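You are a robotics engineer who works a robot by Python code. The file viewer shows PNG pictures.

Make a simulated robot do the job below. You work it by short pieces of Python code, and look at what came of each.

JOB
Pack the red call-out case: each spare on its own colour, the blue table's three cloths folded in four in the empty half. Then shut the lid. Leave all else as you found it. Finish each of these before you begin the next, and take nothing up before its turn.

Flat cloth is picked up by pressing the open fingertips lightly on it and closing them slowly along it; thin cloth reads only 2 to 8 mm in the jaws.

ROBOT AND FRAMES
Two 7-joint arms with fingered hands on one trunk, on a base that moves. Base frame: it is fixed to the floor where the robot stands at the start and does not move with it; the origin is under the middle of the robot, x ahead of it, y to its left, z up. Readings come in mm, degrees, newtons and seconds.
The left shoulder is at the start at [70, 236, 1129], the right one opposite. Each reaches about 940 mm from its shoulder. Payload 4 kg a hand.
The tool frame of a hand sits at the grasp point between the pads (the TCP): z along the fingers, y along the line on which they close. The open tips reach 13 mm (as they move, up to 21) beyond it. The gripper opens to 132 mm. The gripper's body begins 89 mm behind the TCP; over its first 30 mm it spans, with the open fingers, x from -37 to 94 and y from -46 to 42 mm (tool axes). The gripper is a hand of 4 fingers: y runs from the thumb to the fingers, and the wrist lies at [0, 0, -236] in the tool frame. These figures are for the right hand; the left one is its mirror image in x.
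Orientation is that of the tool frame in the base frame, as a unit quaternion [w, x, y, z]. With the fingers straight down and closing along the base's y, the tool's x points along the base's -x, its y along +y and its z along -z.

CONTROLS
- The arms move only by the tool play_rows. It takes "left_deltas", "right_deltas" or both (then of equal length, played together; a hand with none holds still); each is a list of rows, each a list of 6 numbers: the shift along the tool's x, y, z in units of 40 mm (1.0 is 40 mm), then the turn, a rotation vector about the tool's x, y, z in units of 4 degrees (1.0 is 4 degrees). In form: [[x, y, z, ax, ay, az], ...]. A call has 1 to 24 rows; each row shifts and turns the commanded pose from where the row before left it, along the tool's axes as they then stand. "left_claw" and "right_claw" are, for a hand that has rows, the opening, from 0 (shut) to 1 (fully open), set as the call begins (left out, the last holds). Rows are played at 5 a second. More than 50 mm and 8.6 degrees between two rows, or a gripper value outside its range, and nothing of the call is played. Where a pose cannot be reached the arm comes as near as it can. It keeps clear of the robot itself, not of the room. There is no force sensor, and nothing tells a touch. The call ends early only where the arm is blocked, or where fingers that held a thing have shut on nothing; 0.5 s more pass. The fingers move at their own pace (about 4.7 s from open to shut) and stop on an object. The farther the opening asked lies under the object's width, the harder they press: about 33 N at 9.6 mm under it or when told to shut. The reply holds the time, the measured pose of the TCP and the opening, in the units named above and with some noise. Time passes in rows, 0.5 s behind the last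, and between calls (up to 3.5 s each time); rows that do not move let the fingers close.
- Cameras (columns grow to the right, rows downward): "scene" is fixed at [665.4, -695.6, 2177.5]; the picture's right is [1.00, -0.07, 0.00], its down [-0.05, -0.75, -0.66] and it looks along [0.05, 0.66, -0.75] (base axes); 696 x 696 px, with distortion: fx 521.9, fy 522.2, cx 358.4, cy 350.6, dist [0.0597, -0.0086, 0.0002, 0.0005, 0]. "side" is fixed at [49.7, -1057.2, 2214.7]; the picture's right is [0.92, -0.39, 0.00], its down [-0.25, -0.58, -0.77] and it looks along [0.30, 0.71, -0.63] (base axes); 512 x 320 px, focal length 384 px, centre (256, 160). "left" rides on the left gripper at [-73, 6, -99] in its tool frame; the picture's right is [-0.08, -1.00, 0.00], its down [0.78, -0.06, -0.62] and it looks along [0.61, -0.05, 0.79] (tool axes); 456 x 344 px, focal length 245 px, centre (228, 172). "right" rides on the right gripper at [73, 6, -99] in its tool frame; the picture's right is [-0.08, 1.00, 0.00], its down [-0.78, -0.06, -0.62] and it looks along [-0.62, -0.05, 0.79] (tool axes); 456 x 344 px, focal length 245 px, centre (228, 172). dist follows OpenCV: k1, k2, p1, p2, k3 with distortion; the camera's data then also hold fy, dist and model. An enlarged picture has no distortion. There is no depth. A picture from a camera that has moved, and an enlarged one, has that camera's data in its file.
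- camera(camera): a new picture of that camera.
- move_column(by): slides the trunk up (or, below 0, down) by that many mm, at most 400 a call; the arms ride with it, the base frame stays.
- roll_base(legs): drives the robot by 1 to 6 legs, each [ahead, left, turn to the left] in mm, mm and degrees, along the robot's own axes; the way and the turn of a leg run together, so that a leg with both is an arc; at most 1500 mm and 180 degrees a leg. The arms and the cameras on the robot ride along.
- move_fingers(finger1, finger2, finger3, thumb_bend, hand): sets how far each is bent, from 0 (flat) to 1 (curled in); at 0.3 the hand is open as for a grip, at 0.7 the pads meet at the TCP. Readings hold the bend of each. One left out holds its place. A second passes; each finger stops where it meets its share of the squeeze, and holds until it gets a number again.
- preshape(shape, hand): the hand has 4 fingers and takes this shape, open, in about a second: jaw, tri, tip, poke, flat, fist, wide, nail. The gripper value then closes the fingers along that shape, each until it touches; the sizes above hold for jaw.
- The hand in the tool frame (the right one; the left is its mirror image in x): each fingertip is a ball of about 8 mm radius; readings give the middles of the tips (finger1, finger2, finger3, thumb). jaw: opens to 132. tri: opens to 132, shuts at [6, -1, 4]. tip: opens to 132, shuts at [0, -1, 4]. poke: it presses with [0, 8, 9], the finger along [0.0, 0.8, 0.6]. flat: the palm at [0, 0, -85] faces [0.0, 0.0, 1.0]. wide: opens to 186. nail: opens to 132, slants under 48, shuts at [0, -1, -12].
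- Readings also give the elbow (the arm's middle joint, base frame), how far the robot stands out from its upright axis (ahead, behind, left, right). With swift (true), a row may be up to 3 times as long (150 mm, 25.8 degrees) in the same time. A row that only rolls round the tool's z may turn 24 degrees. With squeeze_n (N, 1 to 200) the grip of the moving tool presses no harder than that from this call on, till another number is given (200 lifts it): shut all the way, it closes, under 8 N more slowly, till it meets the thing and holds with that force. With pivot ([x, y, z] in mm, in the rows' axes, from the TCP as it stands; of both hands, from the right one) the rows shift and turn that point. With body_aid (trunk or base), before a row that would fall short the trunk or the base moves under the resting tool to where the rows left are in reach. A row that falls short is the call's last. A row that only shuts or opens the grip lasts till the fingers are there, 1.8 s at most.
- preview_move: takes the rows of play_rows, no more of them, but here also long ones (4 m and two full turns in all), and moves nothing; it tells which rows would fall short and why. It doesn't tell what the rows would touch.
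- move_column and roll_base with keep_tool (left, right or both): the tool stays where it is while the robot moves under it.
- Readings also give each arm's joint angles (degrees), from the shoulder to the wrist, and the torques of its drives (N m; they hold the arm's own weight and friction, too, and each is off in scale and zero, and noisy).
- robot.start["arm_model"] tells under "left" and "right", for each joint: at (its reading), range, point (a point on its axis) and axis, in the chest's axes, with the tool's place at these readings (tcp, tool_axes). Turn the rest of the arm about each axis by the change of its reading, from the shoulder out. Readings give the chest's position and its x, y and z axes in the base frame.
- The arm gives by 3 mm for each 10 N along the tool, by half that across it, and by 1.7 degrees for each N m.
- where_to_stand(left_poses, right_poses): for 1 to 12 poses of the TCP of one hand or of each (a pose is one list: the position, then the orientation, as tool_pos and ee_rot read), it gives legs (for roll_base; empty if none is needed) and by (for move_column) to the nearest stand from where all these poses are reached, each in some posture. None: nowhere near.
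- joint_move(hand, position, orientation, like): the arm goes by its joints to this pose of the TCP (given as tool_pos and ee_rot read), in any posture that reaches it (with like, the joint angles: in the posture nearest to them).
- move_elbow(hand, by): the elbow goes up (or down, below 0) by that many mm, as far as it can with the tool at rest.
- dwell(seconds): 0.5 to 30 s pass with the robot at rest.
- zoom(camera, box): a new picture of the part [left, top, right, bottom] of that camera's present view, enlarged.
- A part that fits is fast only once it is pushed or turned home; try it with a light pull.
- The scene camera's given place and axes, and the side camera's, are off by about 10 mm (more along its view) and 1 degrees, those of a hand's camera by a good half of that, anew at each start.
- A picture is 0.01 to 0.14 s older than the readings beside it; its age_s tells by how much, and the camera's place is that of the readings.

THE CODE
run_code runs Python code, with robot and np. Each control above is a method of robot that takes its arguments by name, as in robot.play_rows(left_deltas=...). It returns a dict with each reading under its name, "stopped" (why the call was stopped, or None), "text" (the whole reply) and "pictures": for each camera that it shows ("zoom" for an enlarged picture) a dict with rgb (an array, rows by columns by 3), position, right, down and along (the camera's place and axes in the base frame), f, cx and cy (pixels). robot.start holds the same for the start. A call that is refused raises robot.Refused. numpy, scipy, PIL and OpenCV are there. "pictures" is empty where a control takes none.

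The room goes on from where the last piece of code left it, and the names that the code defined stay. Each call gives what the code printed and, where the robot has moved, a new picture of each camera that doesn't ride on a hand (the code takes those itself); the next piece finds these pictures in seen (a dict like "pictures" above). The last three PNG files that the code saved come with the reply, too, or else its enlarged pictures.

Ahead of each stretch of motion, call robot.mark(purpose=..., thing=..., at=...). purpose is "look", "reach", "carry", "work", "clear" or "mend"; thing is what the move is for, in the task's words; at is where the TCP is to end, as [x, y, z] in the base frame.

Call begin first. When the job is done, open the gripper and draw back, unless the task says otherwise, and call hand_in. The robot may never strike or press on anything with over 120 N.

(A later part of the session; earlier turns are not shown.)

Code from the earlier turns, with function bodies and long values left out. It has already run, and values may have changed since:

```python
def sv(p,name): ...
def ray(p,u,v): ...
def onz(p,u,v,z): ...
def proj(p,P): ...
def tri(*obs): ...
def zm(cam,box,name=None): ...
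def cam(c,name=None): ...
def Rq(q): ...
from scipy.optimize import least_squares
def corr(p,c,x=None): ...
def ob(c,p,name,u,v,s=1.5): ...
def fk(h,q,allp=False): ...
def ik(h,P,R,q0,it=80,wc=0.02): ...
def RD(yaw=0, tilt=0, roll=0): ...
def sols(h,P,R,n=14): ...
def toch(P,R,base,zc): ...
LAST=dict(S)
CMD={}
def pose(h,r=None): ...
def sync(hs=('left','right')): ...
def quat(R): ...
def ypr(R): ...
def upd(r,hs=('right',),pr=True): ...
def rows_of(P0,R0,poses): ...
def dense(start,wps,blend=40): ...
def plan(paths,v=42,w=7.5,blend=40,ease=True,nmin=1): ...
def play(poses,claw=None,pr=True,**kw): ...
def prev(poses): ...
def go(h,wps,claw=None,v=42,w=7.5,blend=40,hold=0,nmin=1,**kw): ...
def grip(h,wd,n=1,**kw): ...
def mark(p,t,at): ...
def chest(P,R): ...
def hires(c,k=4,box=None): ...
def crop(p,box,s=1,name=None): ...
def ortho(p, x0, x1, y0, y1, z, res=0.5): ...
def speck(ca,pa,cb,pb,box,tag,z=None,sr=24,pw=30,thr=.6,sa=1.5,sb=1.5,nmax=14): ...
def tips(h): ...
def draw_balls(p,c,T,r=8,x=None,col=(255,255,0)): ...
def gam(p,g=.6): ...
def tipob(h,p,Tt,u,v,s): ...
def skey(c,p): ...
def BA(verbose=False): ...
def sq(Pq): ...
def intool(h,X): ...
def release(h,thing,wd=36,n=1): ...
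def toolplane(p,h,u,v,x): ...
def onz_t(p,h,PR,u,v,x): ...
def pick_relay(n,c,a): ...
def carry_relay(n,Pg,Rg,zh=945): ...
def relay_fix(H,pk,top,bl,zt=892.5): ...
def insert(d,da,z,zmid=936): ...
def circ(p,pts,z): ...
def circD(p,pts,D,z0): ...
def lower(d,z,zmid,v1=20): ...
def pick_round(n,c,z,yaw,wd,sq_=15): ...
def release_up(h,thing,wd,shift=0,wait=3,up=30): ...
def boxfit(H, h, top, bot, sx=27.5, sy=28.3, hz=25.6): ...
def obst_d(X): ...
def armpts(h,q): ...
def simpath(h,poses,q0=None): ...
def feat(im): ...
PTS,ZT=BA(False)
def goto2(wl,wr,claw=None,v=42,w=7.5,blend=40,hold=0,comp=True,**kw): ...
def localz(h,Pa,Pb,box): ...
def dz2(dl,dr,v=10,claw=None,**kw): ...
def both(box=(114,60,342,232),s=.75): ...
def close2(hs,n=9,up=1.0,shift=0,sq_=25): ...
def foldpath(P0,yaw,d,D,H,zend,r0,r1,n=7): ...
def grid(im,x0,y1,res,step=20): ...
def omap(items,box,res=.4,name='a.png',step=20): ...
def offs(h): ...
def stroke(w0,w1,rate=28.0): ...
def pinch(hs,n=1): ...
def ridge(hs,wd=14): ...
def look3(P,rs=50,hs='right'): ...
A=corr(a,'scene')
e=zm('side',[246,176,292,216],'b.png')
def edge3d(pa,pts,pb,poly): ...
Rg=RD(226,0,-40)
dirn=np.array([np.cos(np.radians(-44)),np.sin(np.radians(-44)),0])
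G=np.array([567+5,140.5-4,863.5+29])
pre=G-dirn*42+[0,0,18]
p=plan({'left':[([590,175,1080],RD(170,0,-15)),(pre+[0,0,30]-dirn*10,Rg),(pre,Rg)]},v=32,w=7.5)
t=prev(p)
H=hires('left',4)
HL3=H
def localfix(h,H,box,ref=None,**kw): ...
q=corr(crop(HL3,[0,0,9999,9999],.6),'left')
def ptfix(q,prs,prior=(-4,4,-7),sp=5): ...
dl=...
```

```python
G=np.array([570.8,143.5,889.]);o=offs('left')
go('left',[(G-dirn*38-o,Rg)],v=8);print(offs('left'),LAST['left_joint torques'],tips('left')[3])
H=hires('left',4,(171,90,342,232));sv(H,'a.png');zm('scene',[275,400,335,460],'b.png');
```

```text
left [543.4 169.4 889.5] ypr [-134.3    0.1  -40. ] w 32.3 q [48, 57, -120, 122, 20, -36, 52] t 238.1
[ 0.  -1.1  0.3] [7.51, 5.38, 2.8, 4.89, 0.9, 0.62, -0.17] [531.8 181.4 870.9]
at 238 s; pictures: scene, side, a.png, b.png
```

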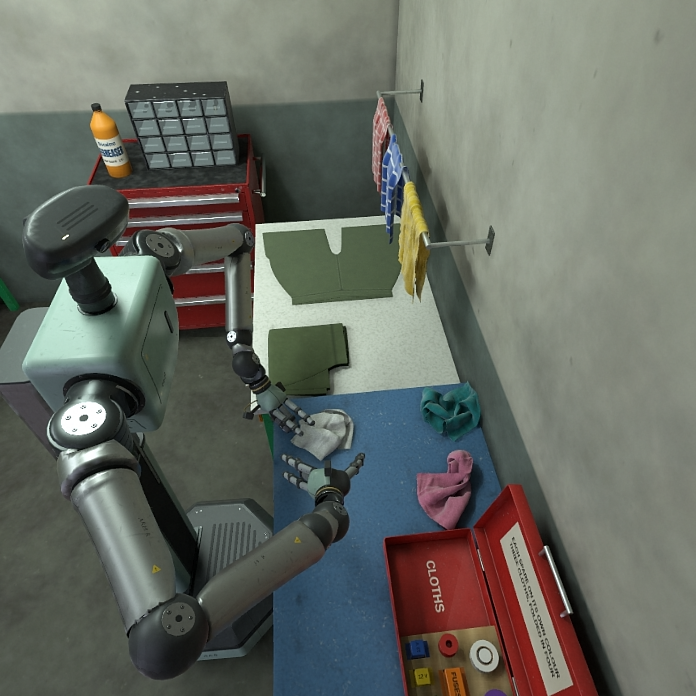

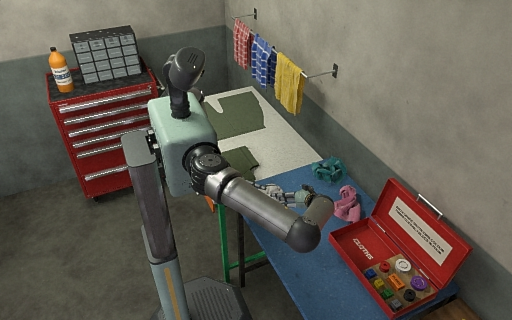

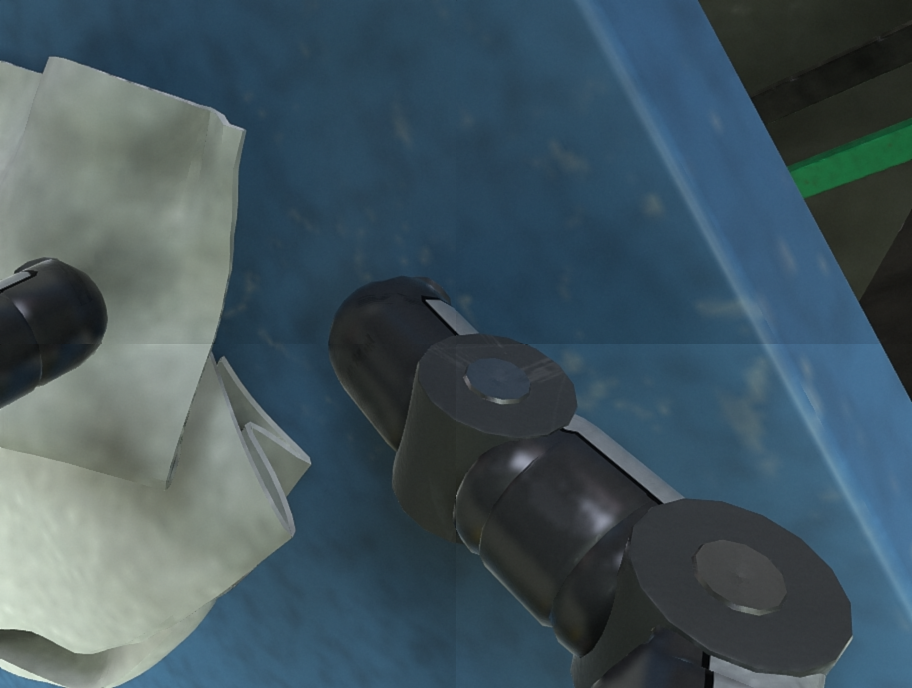

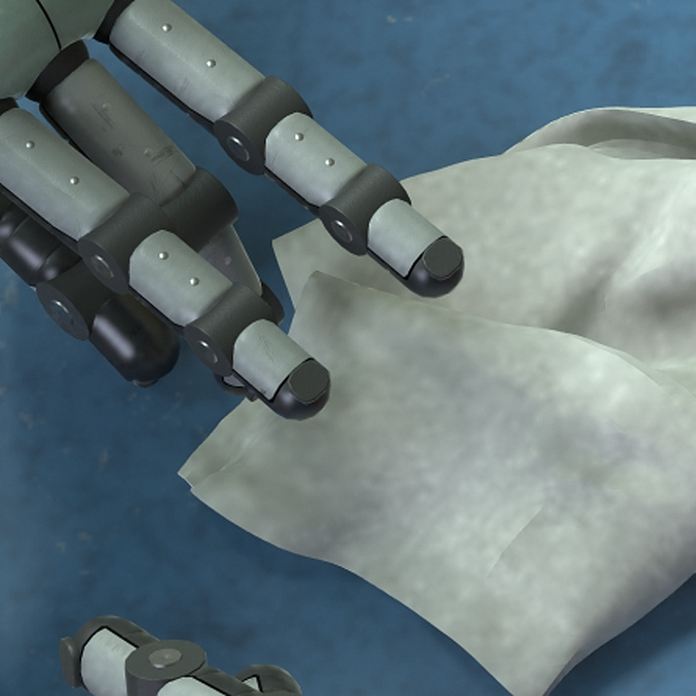

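```python
side_=np.array([-0.69,-0.72,0]);P,R=CMD['left']
go('left',[(P+side_*7+dirn*10+[0,0,-.5],R),(P+side_*7+dirn*38+[0,0,-.5],R)],v=9,blend=5)
H=hires('left',4,(171,90,342,232));sv(H,'a.png')
grip('left',0,n=1,squeeze_n=12);print(LAST['left_fingertips'])
H=hires('left',4,(171,90,342,232));sv(H,'b.png')
```

```text
left [565.5 138.  889.8] ypr [-134.3    0.   -39.8] w 32.8 q [49, 52, -117, 120, 15, -40, 57] t 239.7
left [565.7 137.9 888.8] ypr [-134.3    0.1  -40. ] w 0.0 q [49, 52, -117, 120, 15, -40, 57] t 242.2
[[-23.0, 91.6, -3.2], [-0.3, 6.3, 7.5], [23.5, 90.5, -3.3], [-0.1, -9.7, 5.1]]
at 242 s; pictures: scene, side, a.png, b.png
```

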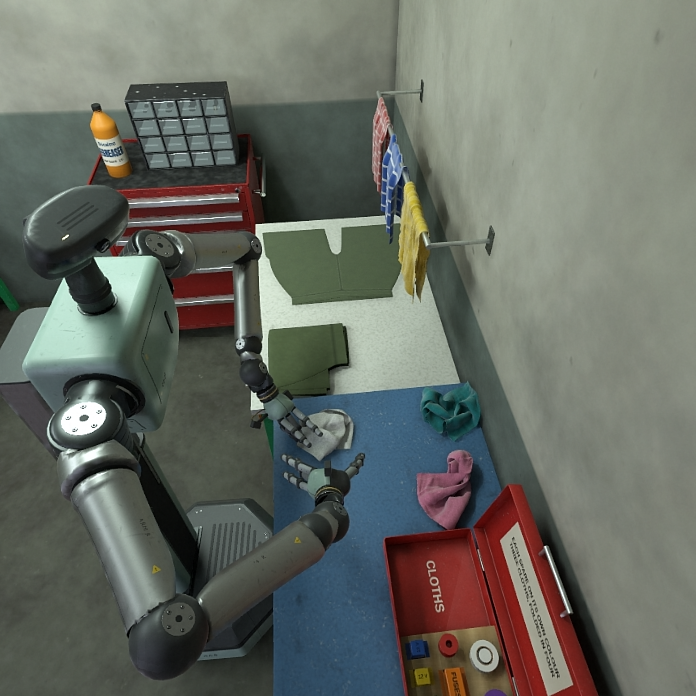

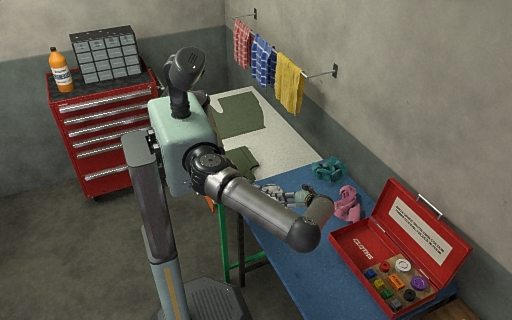

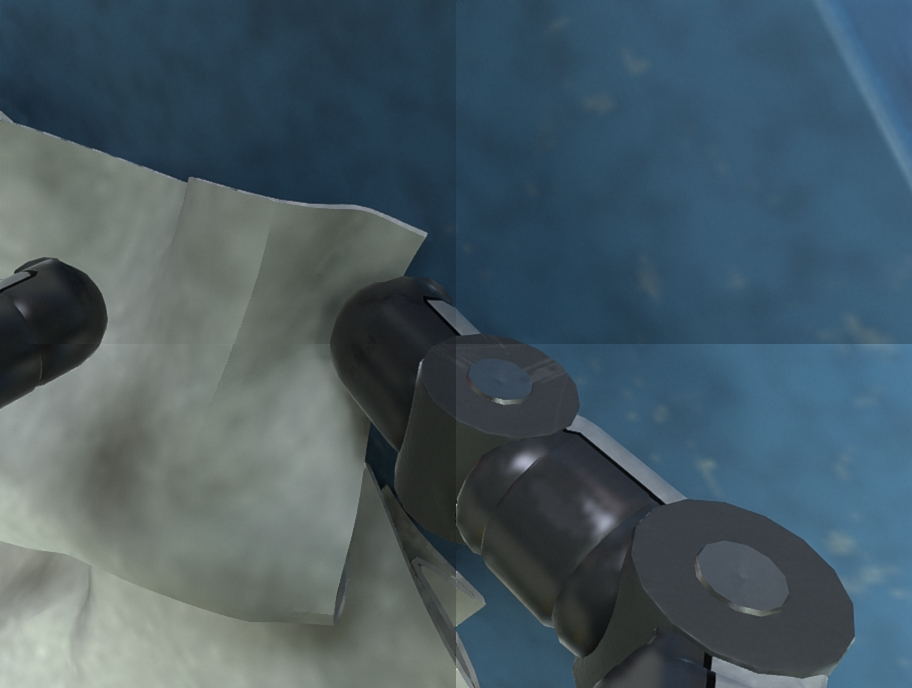

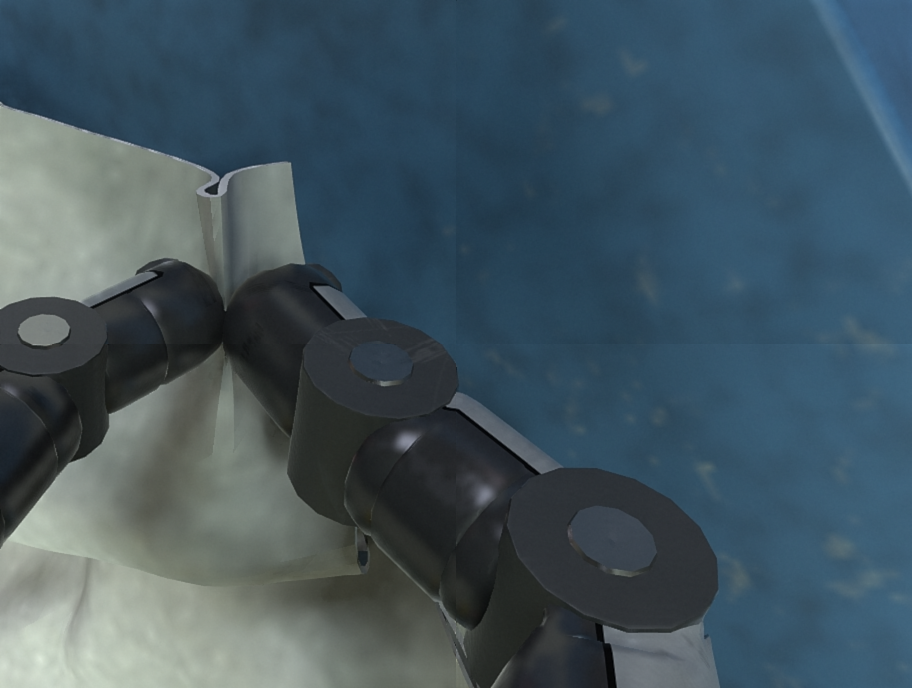

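```python
zm('left',[190,125,266,200],'a.png');zm('scene',[285,415,330,460],'b.png');
P,R=CMD['left']
go('left',[(P+[0,0,45],RD(226,0,-32))],v=10);print(LAST['left_fingertips'])
H=hires('left',6,(152,100,304,214));sv(H,'c.png')
```

```text
left [566.  138.7 933.7] ypr [-134.1    0.   -31.9] w 0.0 q [59, 52, -112, 128, -15, -48, 82] t 243.8
[[-22.5, 77.8, 2.7], [-0.3, 6.3, 7.5], [23.2, 78.5, 4.3], [-0.1, -9.7, 5.1]]
at 244 s; pictures: scene, side, a.png, b.png, c.png
```

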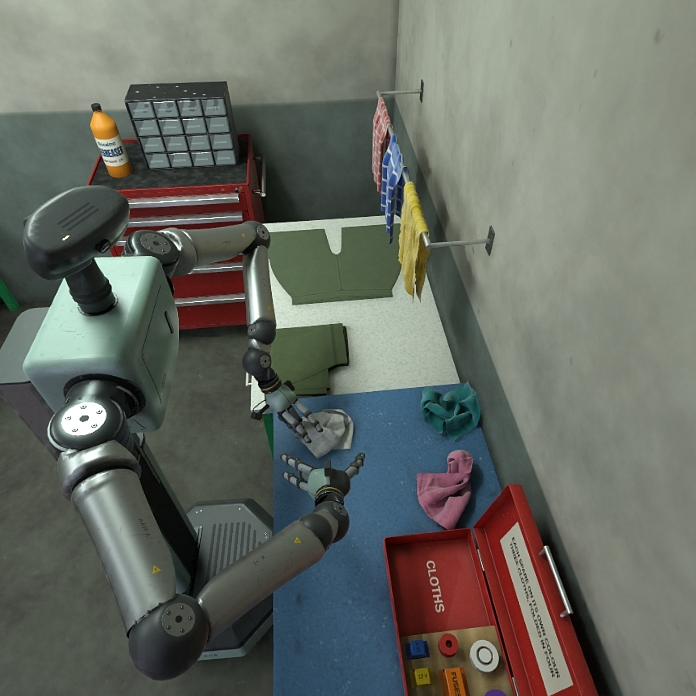

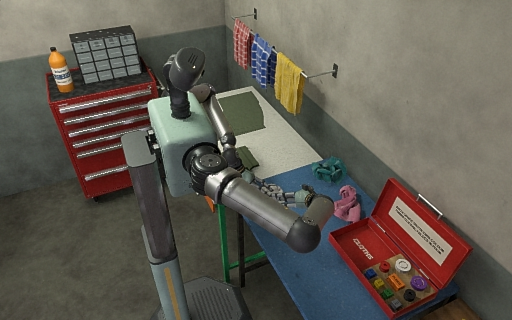

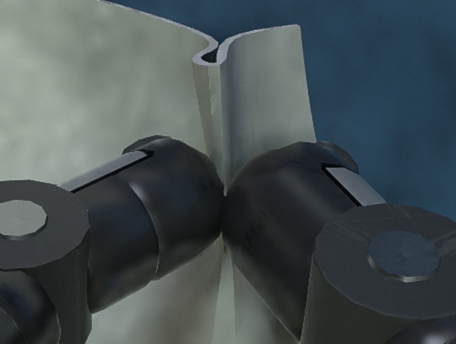

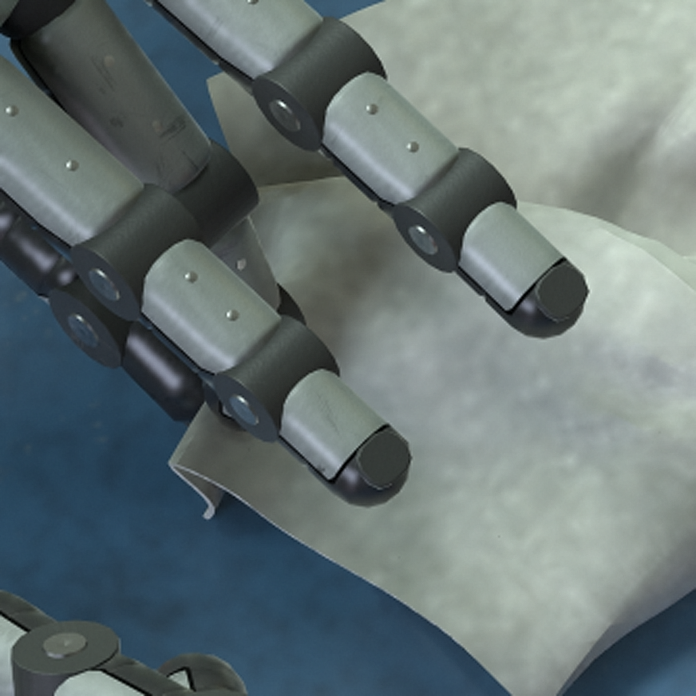

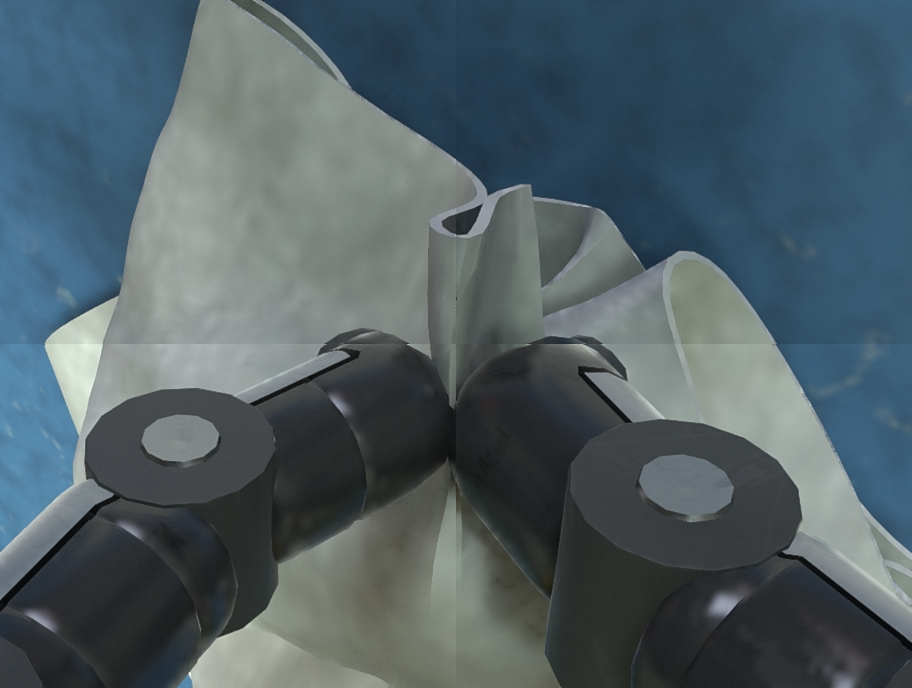

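```python
print(pose('left'),pose('right'))
```

```text
(array([566. , 138.7, 933.7]), array([[ 0.7,  0.6,  0.4],
       [ 0.7, -0.6, -0.4],
       [-0. ,  0.5, -0.8]])) (array([ 649.1,  -58.5, 1090.4]), array([[ 0. , -1. ,  0. ],
       [-0.5,  0. ,  0.9],
       [-0.9, -0. , -0.5]]))
at 244 s; pictures: none, as the robot has not moved
```

```python
a=cam('scene','a.png'); b=zm('side',[170,100,370,280],'b.png'); c=hires('left',2); crop(c,[0,0,9999,9999],1,'c.png')
print(LAST.keys()); print(CMD)
```

```text
dict_keys(['stopped', 'text', 'time', 'left_tool_pos', 'left_ee_rot', 'left_width', 'left_shape', 'left_bend', 'left_fingertips', 'left_joint angles', 'left_joint torques', 'left_elbow', 'right_tool_pos', 'right_ee_rot', 'right_width', 'right_shape', 'right_bend', 'right_fingertips', 'right_joint angles', 'right_joint torques', 'right_elbow', 'trunk travel left (down, up)', 'robot x, y, heading', 'stands out', 'chest position', 'chest axes', 'pictures', 'arm_model', "right joints allow a turn about the tool's z of", "left joints allow a turn about the tool's z of"])
{'left': (array([565.9, 139. , 933.7]), array([[ 0.7,  0.6,  0.4],
       [ 0.7, -0.6, -0.4],
       [ 0. ,  0.5, -0.8]])), 'right': (array([ 649.2,  -59. , 1090.5]), array([[-0. , -1. ,  0. ],
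       [-0.5,  0. ,  0.9],
       [-0.9,  0. , -0.5]]))}
at 244 s; pictures: a.png, b.png, c.png
```

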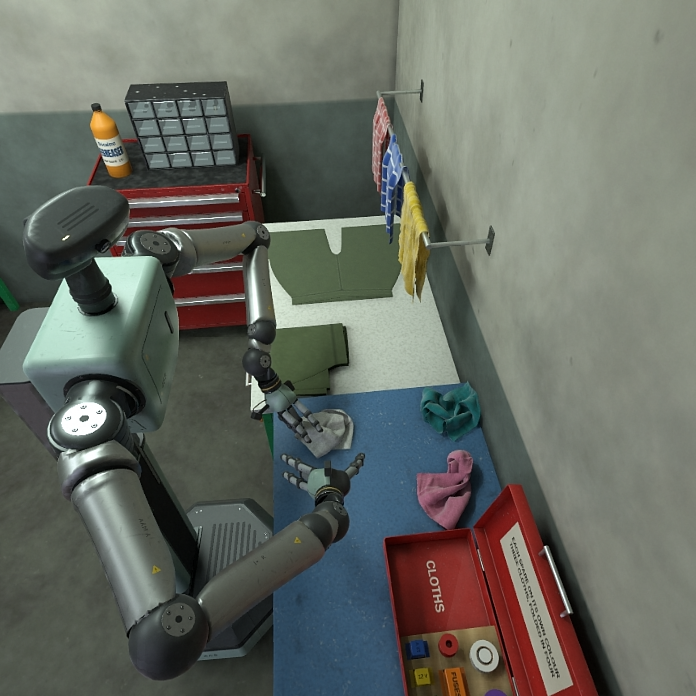

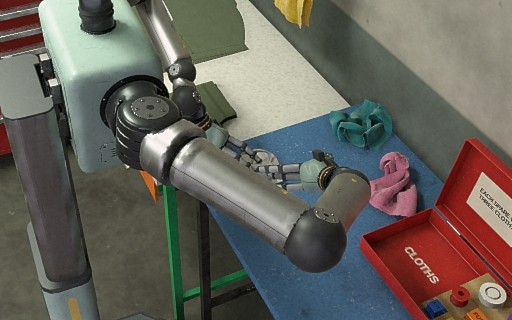

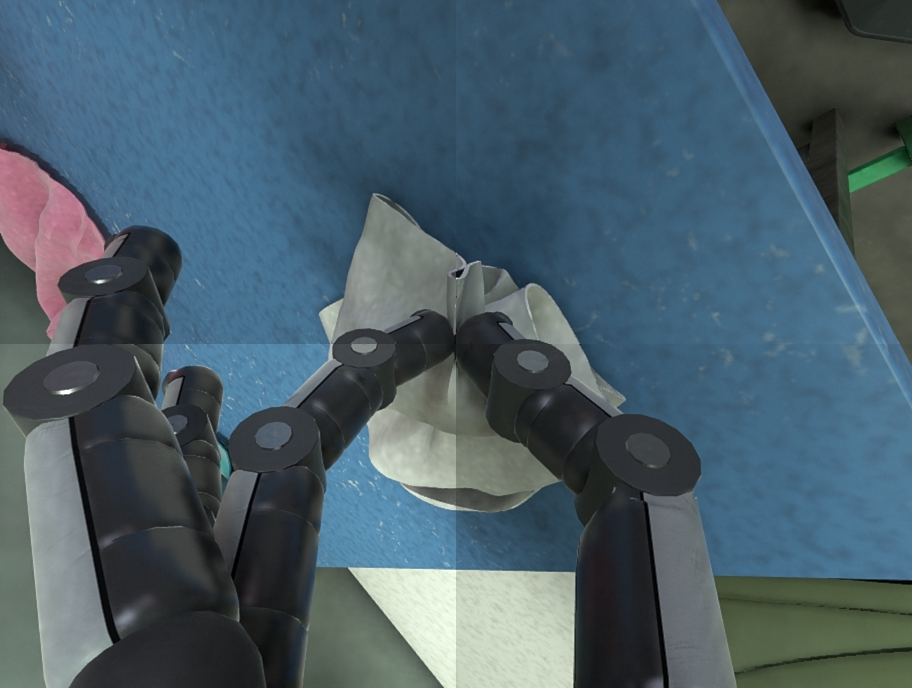

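```python
print(LAST['left_joint angles'],LAST['right_joint angles'],LAST['chest position'],LAST['left_elbow'],LAST['right_elbow'])
print([ (j['range']) for j in robot.start['arm_model']['left']['joints']] if 'joints' in robot.start['arm_model']['left'] else robot.start['arm_model']['left'])
for yw in (90,135,180):
    p=plan({'left':[(np.array([600,145,1040.]),RD((226+yw)/2+10,0,-15)),(np.array([650,150,1265.]),RD(yw,0,0))]},v=22,w=7)
    print(yw,len(p['left']),prev(p)[:400])
```

```text
[58.6, 51.9, -111.9, 128.3, -15.3, -48.4, 81.5] [82.1, 64.7, -111.5, 111.4, -20.7, 29.4, -39.4] [199.0, 58.4, 1427.4] [467.0, 546.9, 1294.1] [429.8, -481.0, 1391.9]
{'at': [169.94, -6.58, -131.63, 78.89, -77.2, 86.63, -118.48], 'range': [[-66.0, 170.0], [-23.0, 147.0], [-147.0, 147.0], [2.0, 144.0], [-84.0, 84.0], [-115.0, 115.0], [-172.0, 172.0]], 'point': [[67.1, 164.2, 0.2], [67.1, 237.5, 0.0], [84.9, 225.7, 102.0], [146.6, 174.9, 333.8], [333.1, -34.4, 363.7], [401.9, 3.0, 359.4], [402.3, 2.8, 304.4]], 'axis': [[0.0, -1.0, 0.0017], [-0.9851, 0.0003, 0.1722], [-0.171, 0.113, -0.9788], [0.7494, 0.6598, -0.0548], [-0.0446, -0.0323, -0.9985], [-0.4781, 0.8783, -0.007], [-0.007, 0.0042, 1.0]], 'slides': [False, False, False, False, False, False, False], 'tcp': [403.6, 2.0, 123.1], 'tool_axes': [[-1.0, -0.0015, -0.007], [-0.0014, 1.0, -0.0042], [0.007, -0.0042, -1.0]]}
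90 21 every row is in reach
left fingertips at the last pose, as now bent (base frame): [[572.0, 173.0, 1262.0], [643.0, 150.0, 1258.0], [572.0, 127.0, 1261.0], [660.0, 150.0, 1260.0]]
135 18 every row is in reach
left fingertips at the last pose, as now bent (base frame): [[578.0, 111.0, 1262.0], [645.0, 145.0, 1258.0], [611.0, 78.0, 1261.0], [657.0, 157.0, 1260.0]]
180 17 every row is in reach
left fingertips at the last pose, as now bent (base frame): [[626.0, 72.0, 1262.0], [650.0, 143.0, 1258.0], [672.0, 72.0, 1261.0], [650.0, 160.0, 1260.0]]
at 244 s; pictures: scene, side
```

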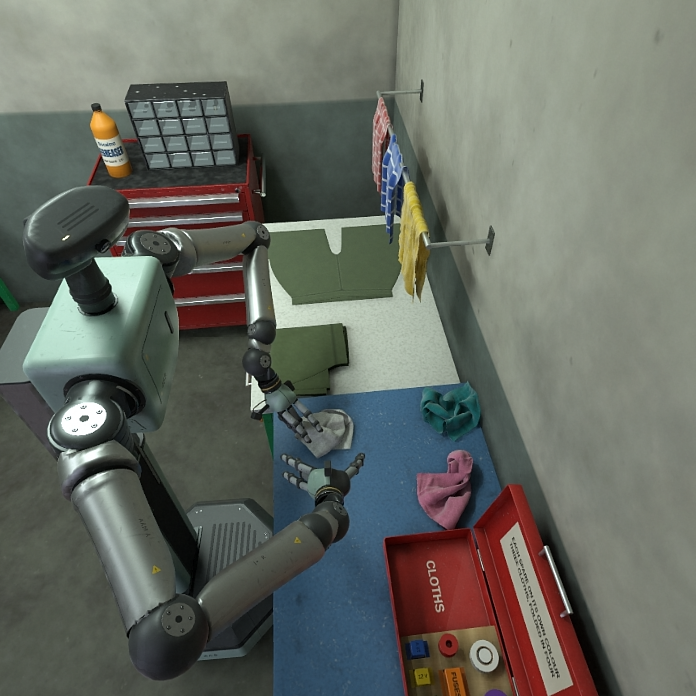

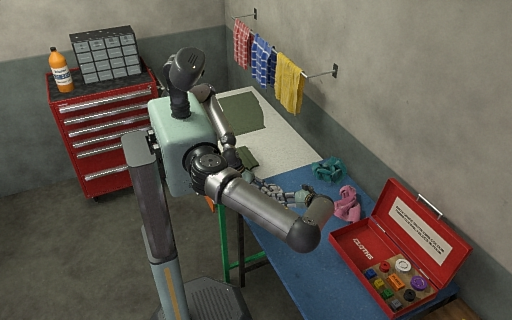

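```python
mark('work','white cloth: lift by its corner so it hangs',(650,150,1265))
p=plan({'left':[(np.array([600,145,1040.]),RD(175,0,-15)),(np.array([650,150,1265.]),RD(90,0,0))]},v=22,w=7)
play(p); print(LAST['left_fingertips'])
A,B,C=look3((650,150,1080))
```

```text
left [ 649.4  149.2 1264.7] ypr [90.2 -0.1 -0.2] w 0.0 q [130, 26, -112, 115, -72, 31, -1] t 249.1
[[-23.3, 79.0, 3.7], [-0.3, 6.3, 7.5], [23.2, 78.5, 4.3], [-0.1, -9.7, 5.1]]
at 251 s; pictures: scene, side, a.png, b.png, c.png
```

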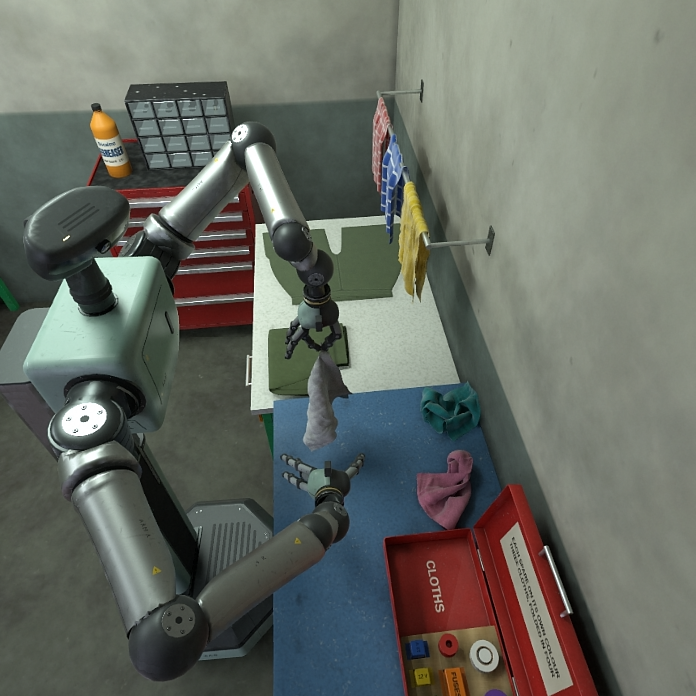

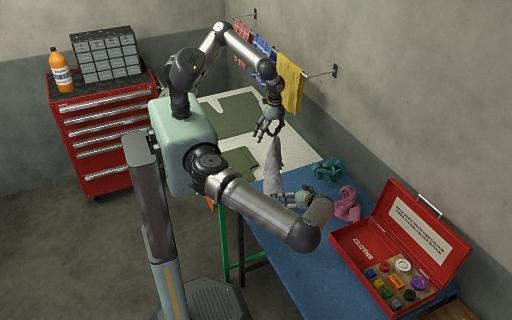

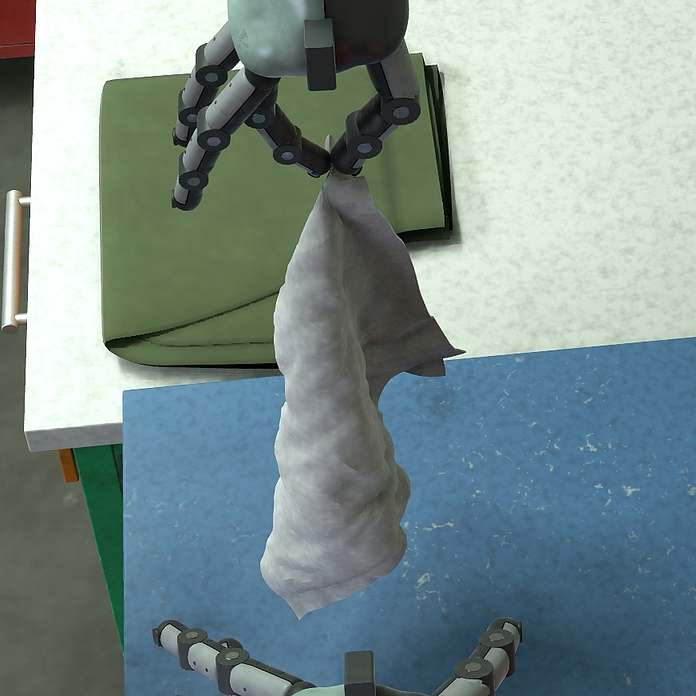

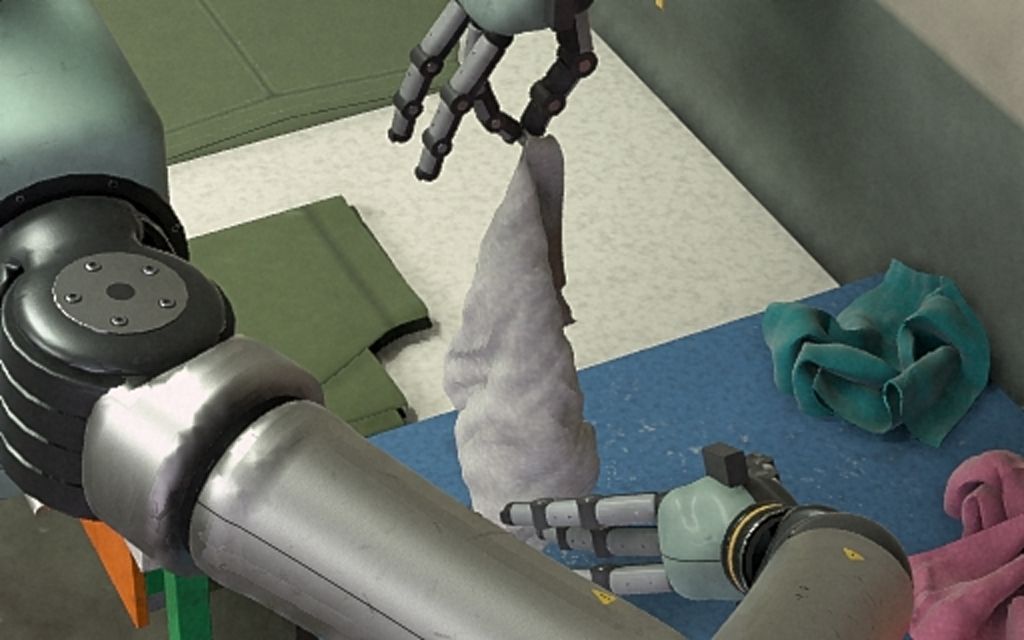

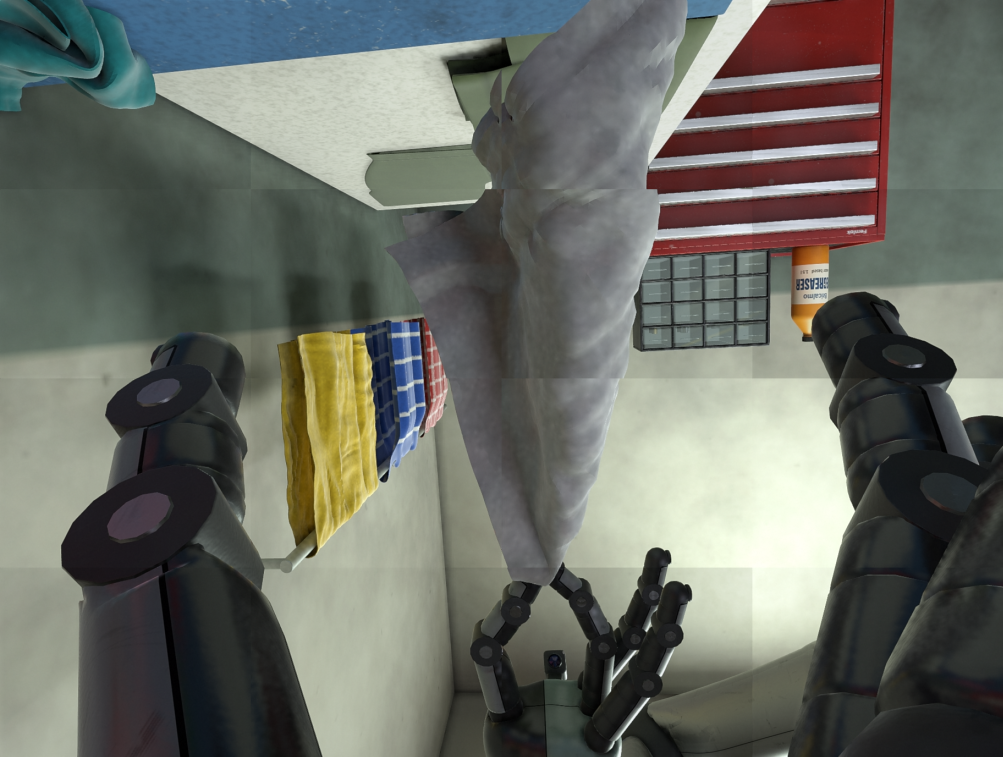

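```python
u,v=proj(corr(cam('scene'),'scene'),(690,170,1090))
A=zm('scene',[300,345,365,410],'a.png')
C=zm('right',[150,60,270,150]); C=crop(C,[0,0,9999,9999],2,'c.png')
L=hires('left',2); sv(L,'b.png'); print(LAST['time'])
```

```text
249.1
at 254 s; pictures: a.png, c.png, b.png
```

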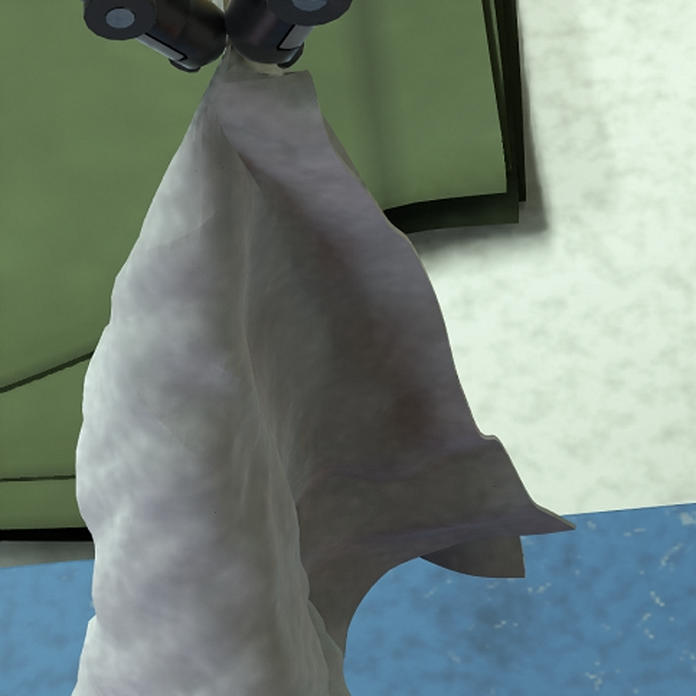

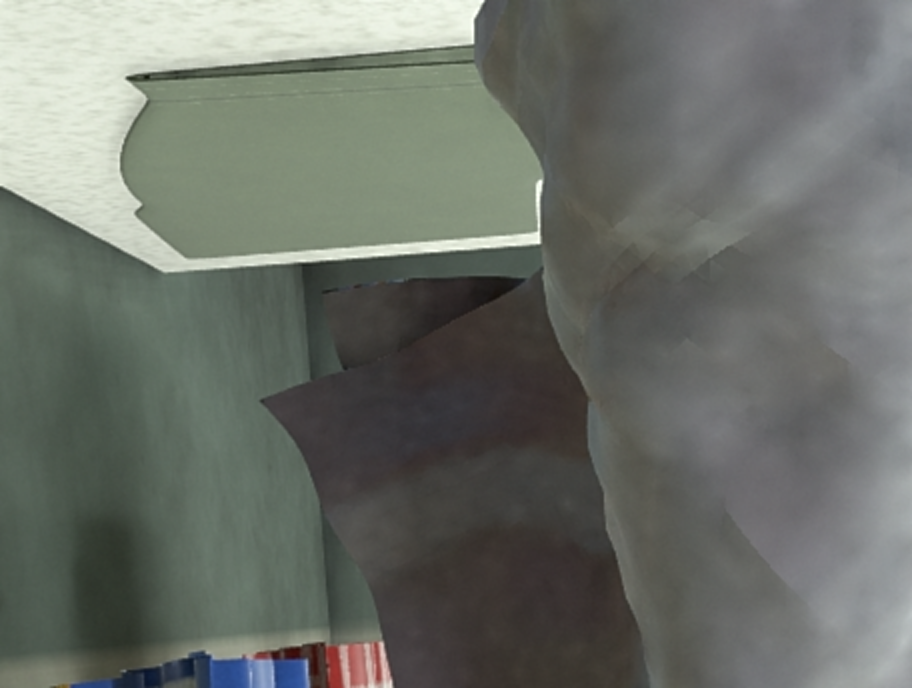

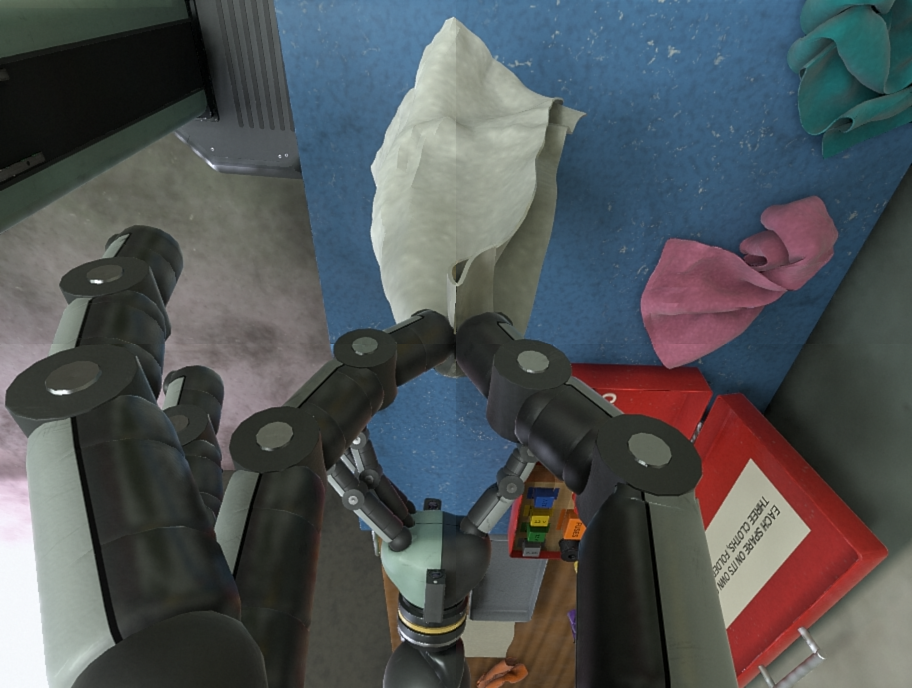

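```python
Ac=corr(A,'scene');Cc=corr(C,'right');Lc=corr(L,'left')
X1=tri((Ac,575,528),(Cc,260,401));X2=tri((Ac,525,577),(Cc,323,291))
print(X1,X2,proj(Lc,X1[0]),proj(Lc,X2[0]))
G=pose('left')[0]
print(np.linalg.norm(X1[0]-G),np.linalg.norm(X2[0]-G))
L2=zm('left',[170,0,310,106]);L2=crop(L2,[0,0,9999,9999],2,'b.png')
R2=zm('right',[140,0,340,150]);R2=crop(gam(R2),[0,0,9999,9999],2,'c.png')
S2=zm('side',[250,125,310,200]);print(S2['rgb'].shape);S2=crop(gam(S2),[0,0,9999,9999],2,'a.png')
print(proj(corr(S2,'side'),X1[0]),proj(corr(S2,'side'),X2[0]))
```

```text
(array([ 723. ,  163.6, 1041.1]), [0.8, 0.8]) (array([ 709.8,  162.9, 1022.7]), [1.0, 1.0]) [578.6 117.2] [553.2 109.7]
235.82086366076237 249.77512423385326
(320, 512, 3)
[556.8 350.2] [534.5 382. ]
at 254 s; pictures: b.png, c.png, a.png
```

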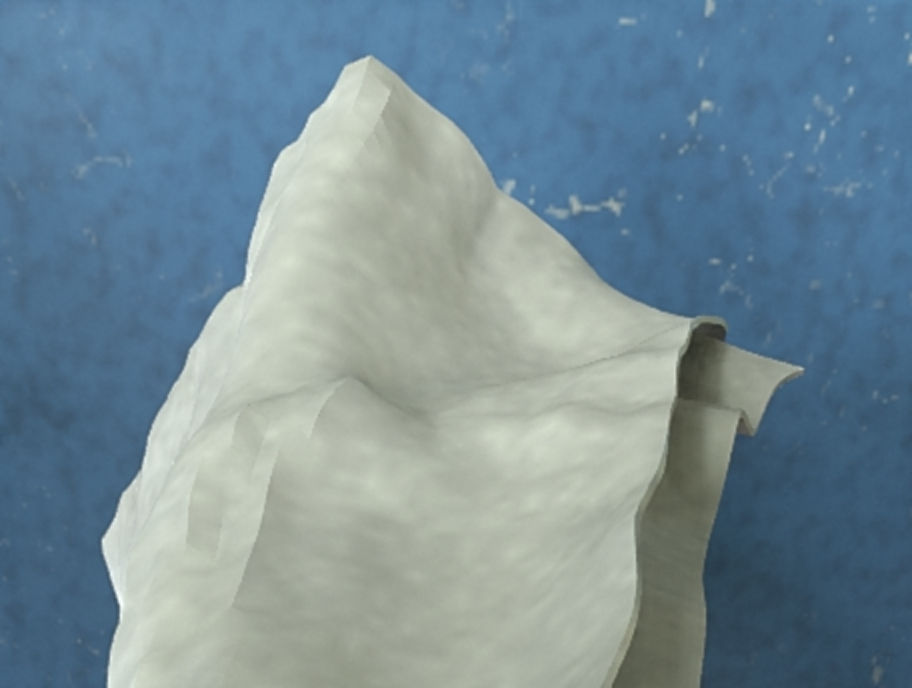

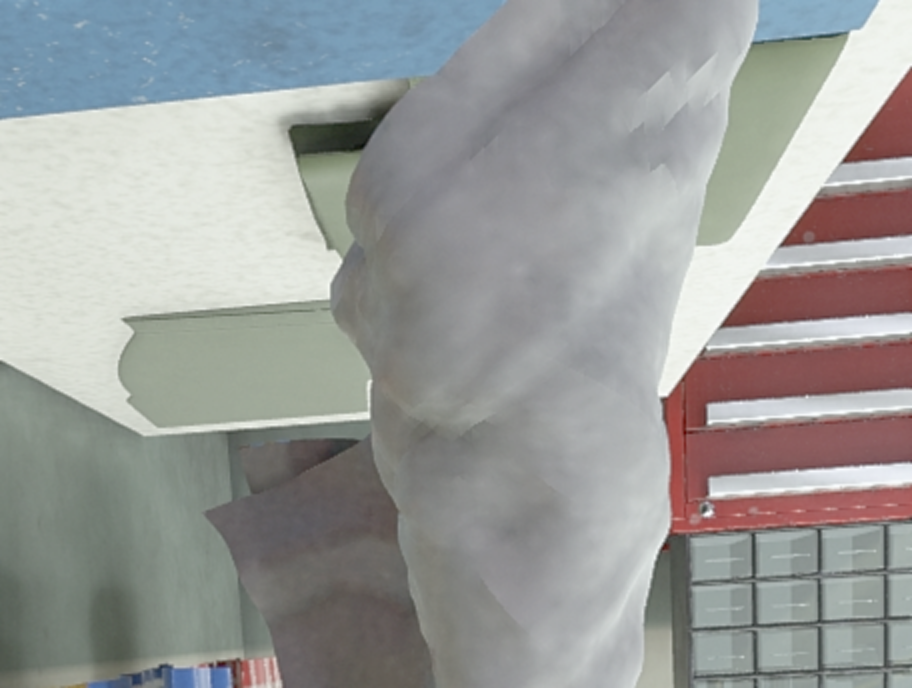

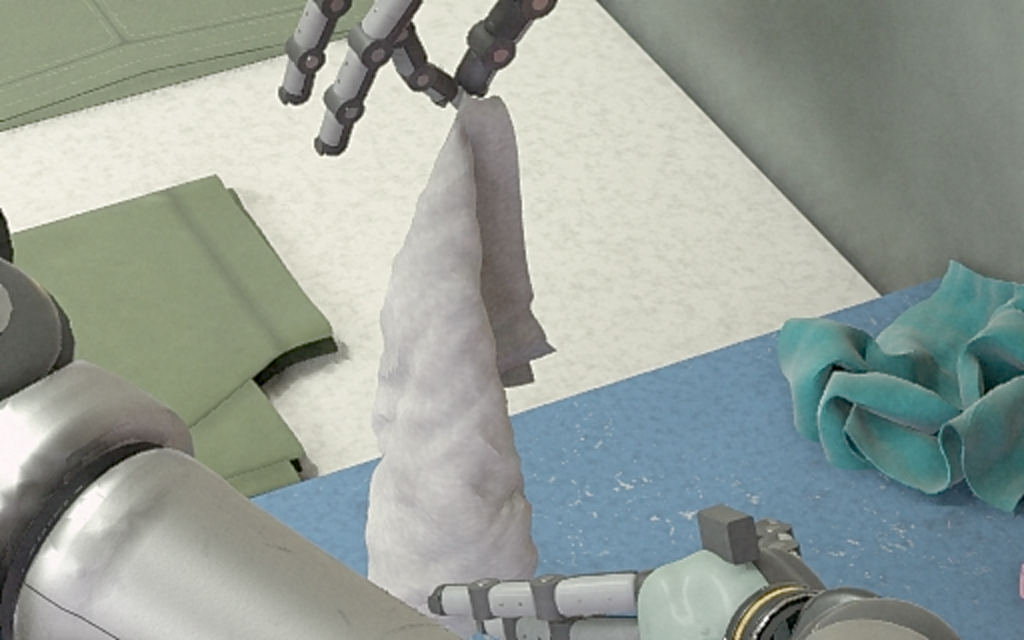

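```python
mark('work','white cloth: turn its corner toward the right hand',(650,150,1265))
go('left',[(np.array([650,150,1265.]),RD(0,0,0))],w=7)
r=robot.dwell(seconds=2.0);upd(r,('left',));print(LAST['left_fingertips'])
```

```text
left [ 649.8  149.6 1265. ] ypr [-0.1  0.2  0.1] w 0.0 q [136, 24, -119, 116, -64, 33, -89] t 257.1
left [ 649.2  149.6 1265.1] ypr [ 0. -0. -0.] w 0.0 q [136, 24, -119, 116, -64, 33, -89] t 259.1
[[-23.3, 79.0, 3.7], [-0.3, 6.3, 7.5], [23.2, 78.5, 4.3], [-0.1, -9.7, 5.1]]
at 259 s; pictures: scene, side
```

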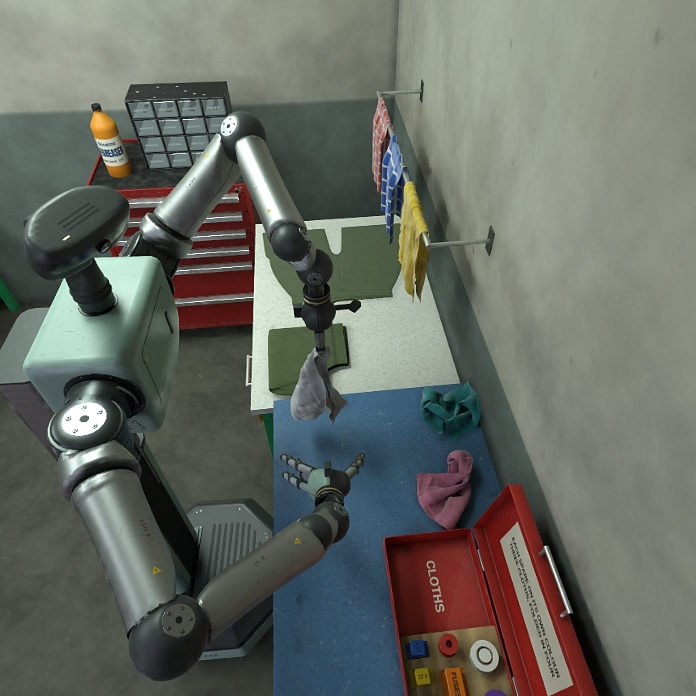

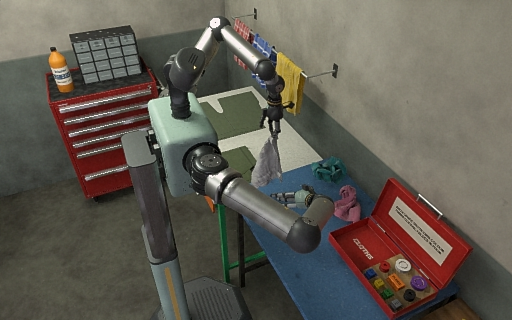

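```python
A=zm('scene',[285,360,365,440],'a.png')
C=zm('right',[150,40,310,160]); C=crop(gam(C,.8),[0,0,9999,9999],2,'c.png')
B=zm('side',[235,140,315,190]);B=crop(gam(B,.8),[0,0,9999,9999],2,'b.png')
```

```text
at 259 s; pictures: a.png, c.png, b.png
```

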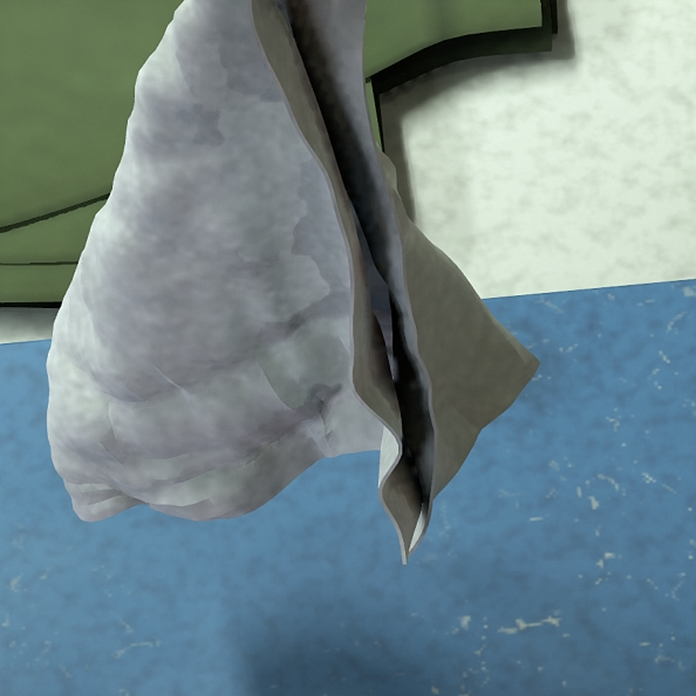

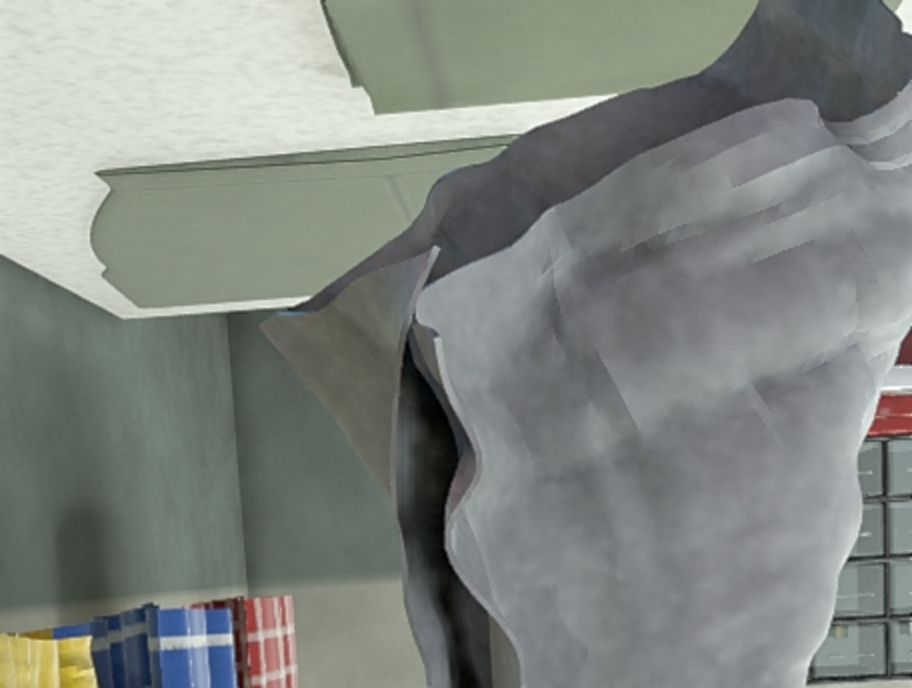

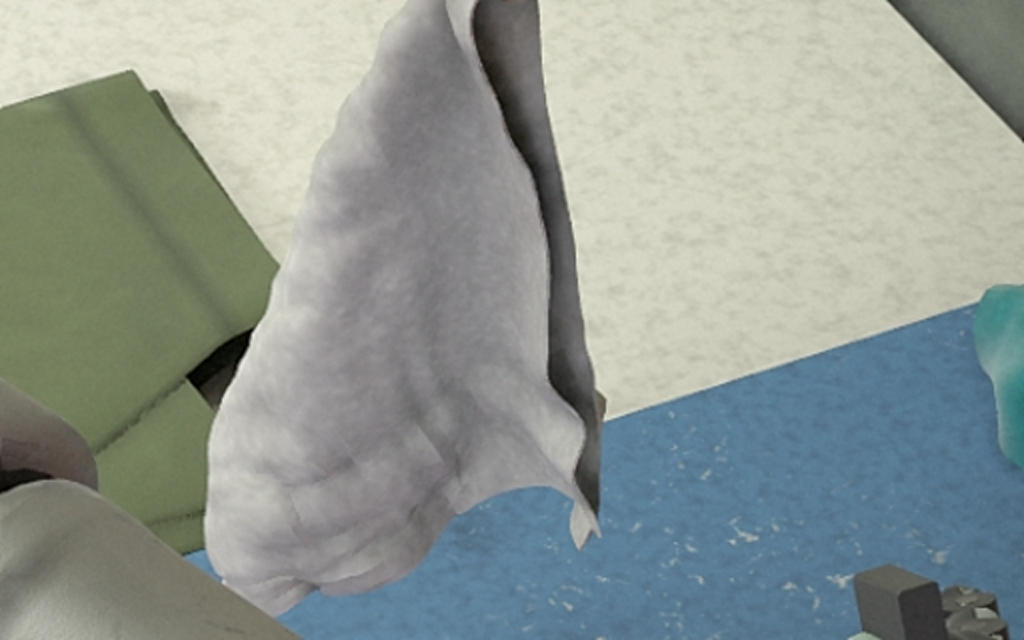

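```python
Ac=corr(A,'scene');Cc=corr(C,'right');Bc=corr(B,'side')
X1=tri((Ac,405,563),(Cc,440,337),(Bc,598,538));X2=tri((Cc,436,248),(Bc,582,548));X3=tri((Ac,538,367),(Cc,262,325))
print(X1,X2,X3,proj(Ac,X2[0]))
H=hires('right',2); sv(gam(H,.8),'c.png')
L=hires('left',2); sv(L,'b.png')
A2=zm('scene',[270,330,380,440],'a.png')
```

```text
(array([ 658.3,   70.3, 1040.7]), [1.4, 1.2, 0.2]) (array([ 658.2,   83.4, 1023.9]), [1.0, 1.0]) (array([ 703.1,  152.4, 1023. ]), [1.0, 1.0]) [400.7 558.5]
at 259 s; pictures: c.png, b.png, a.png
```

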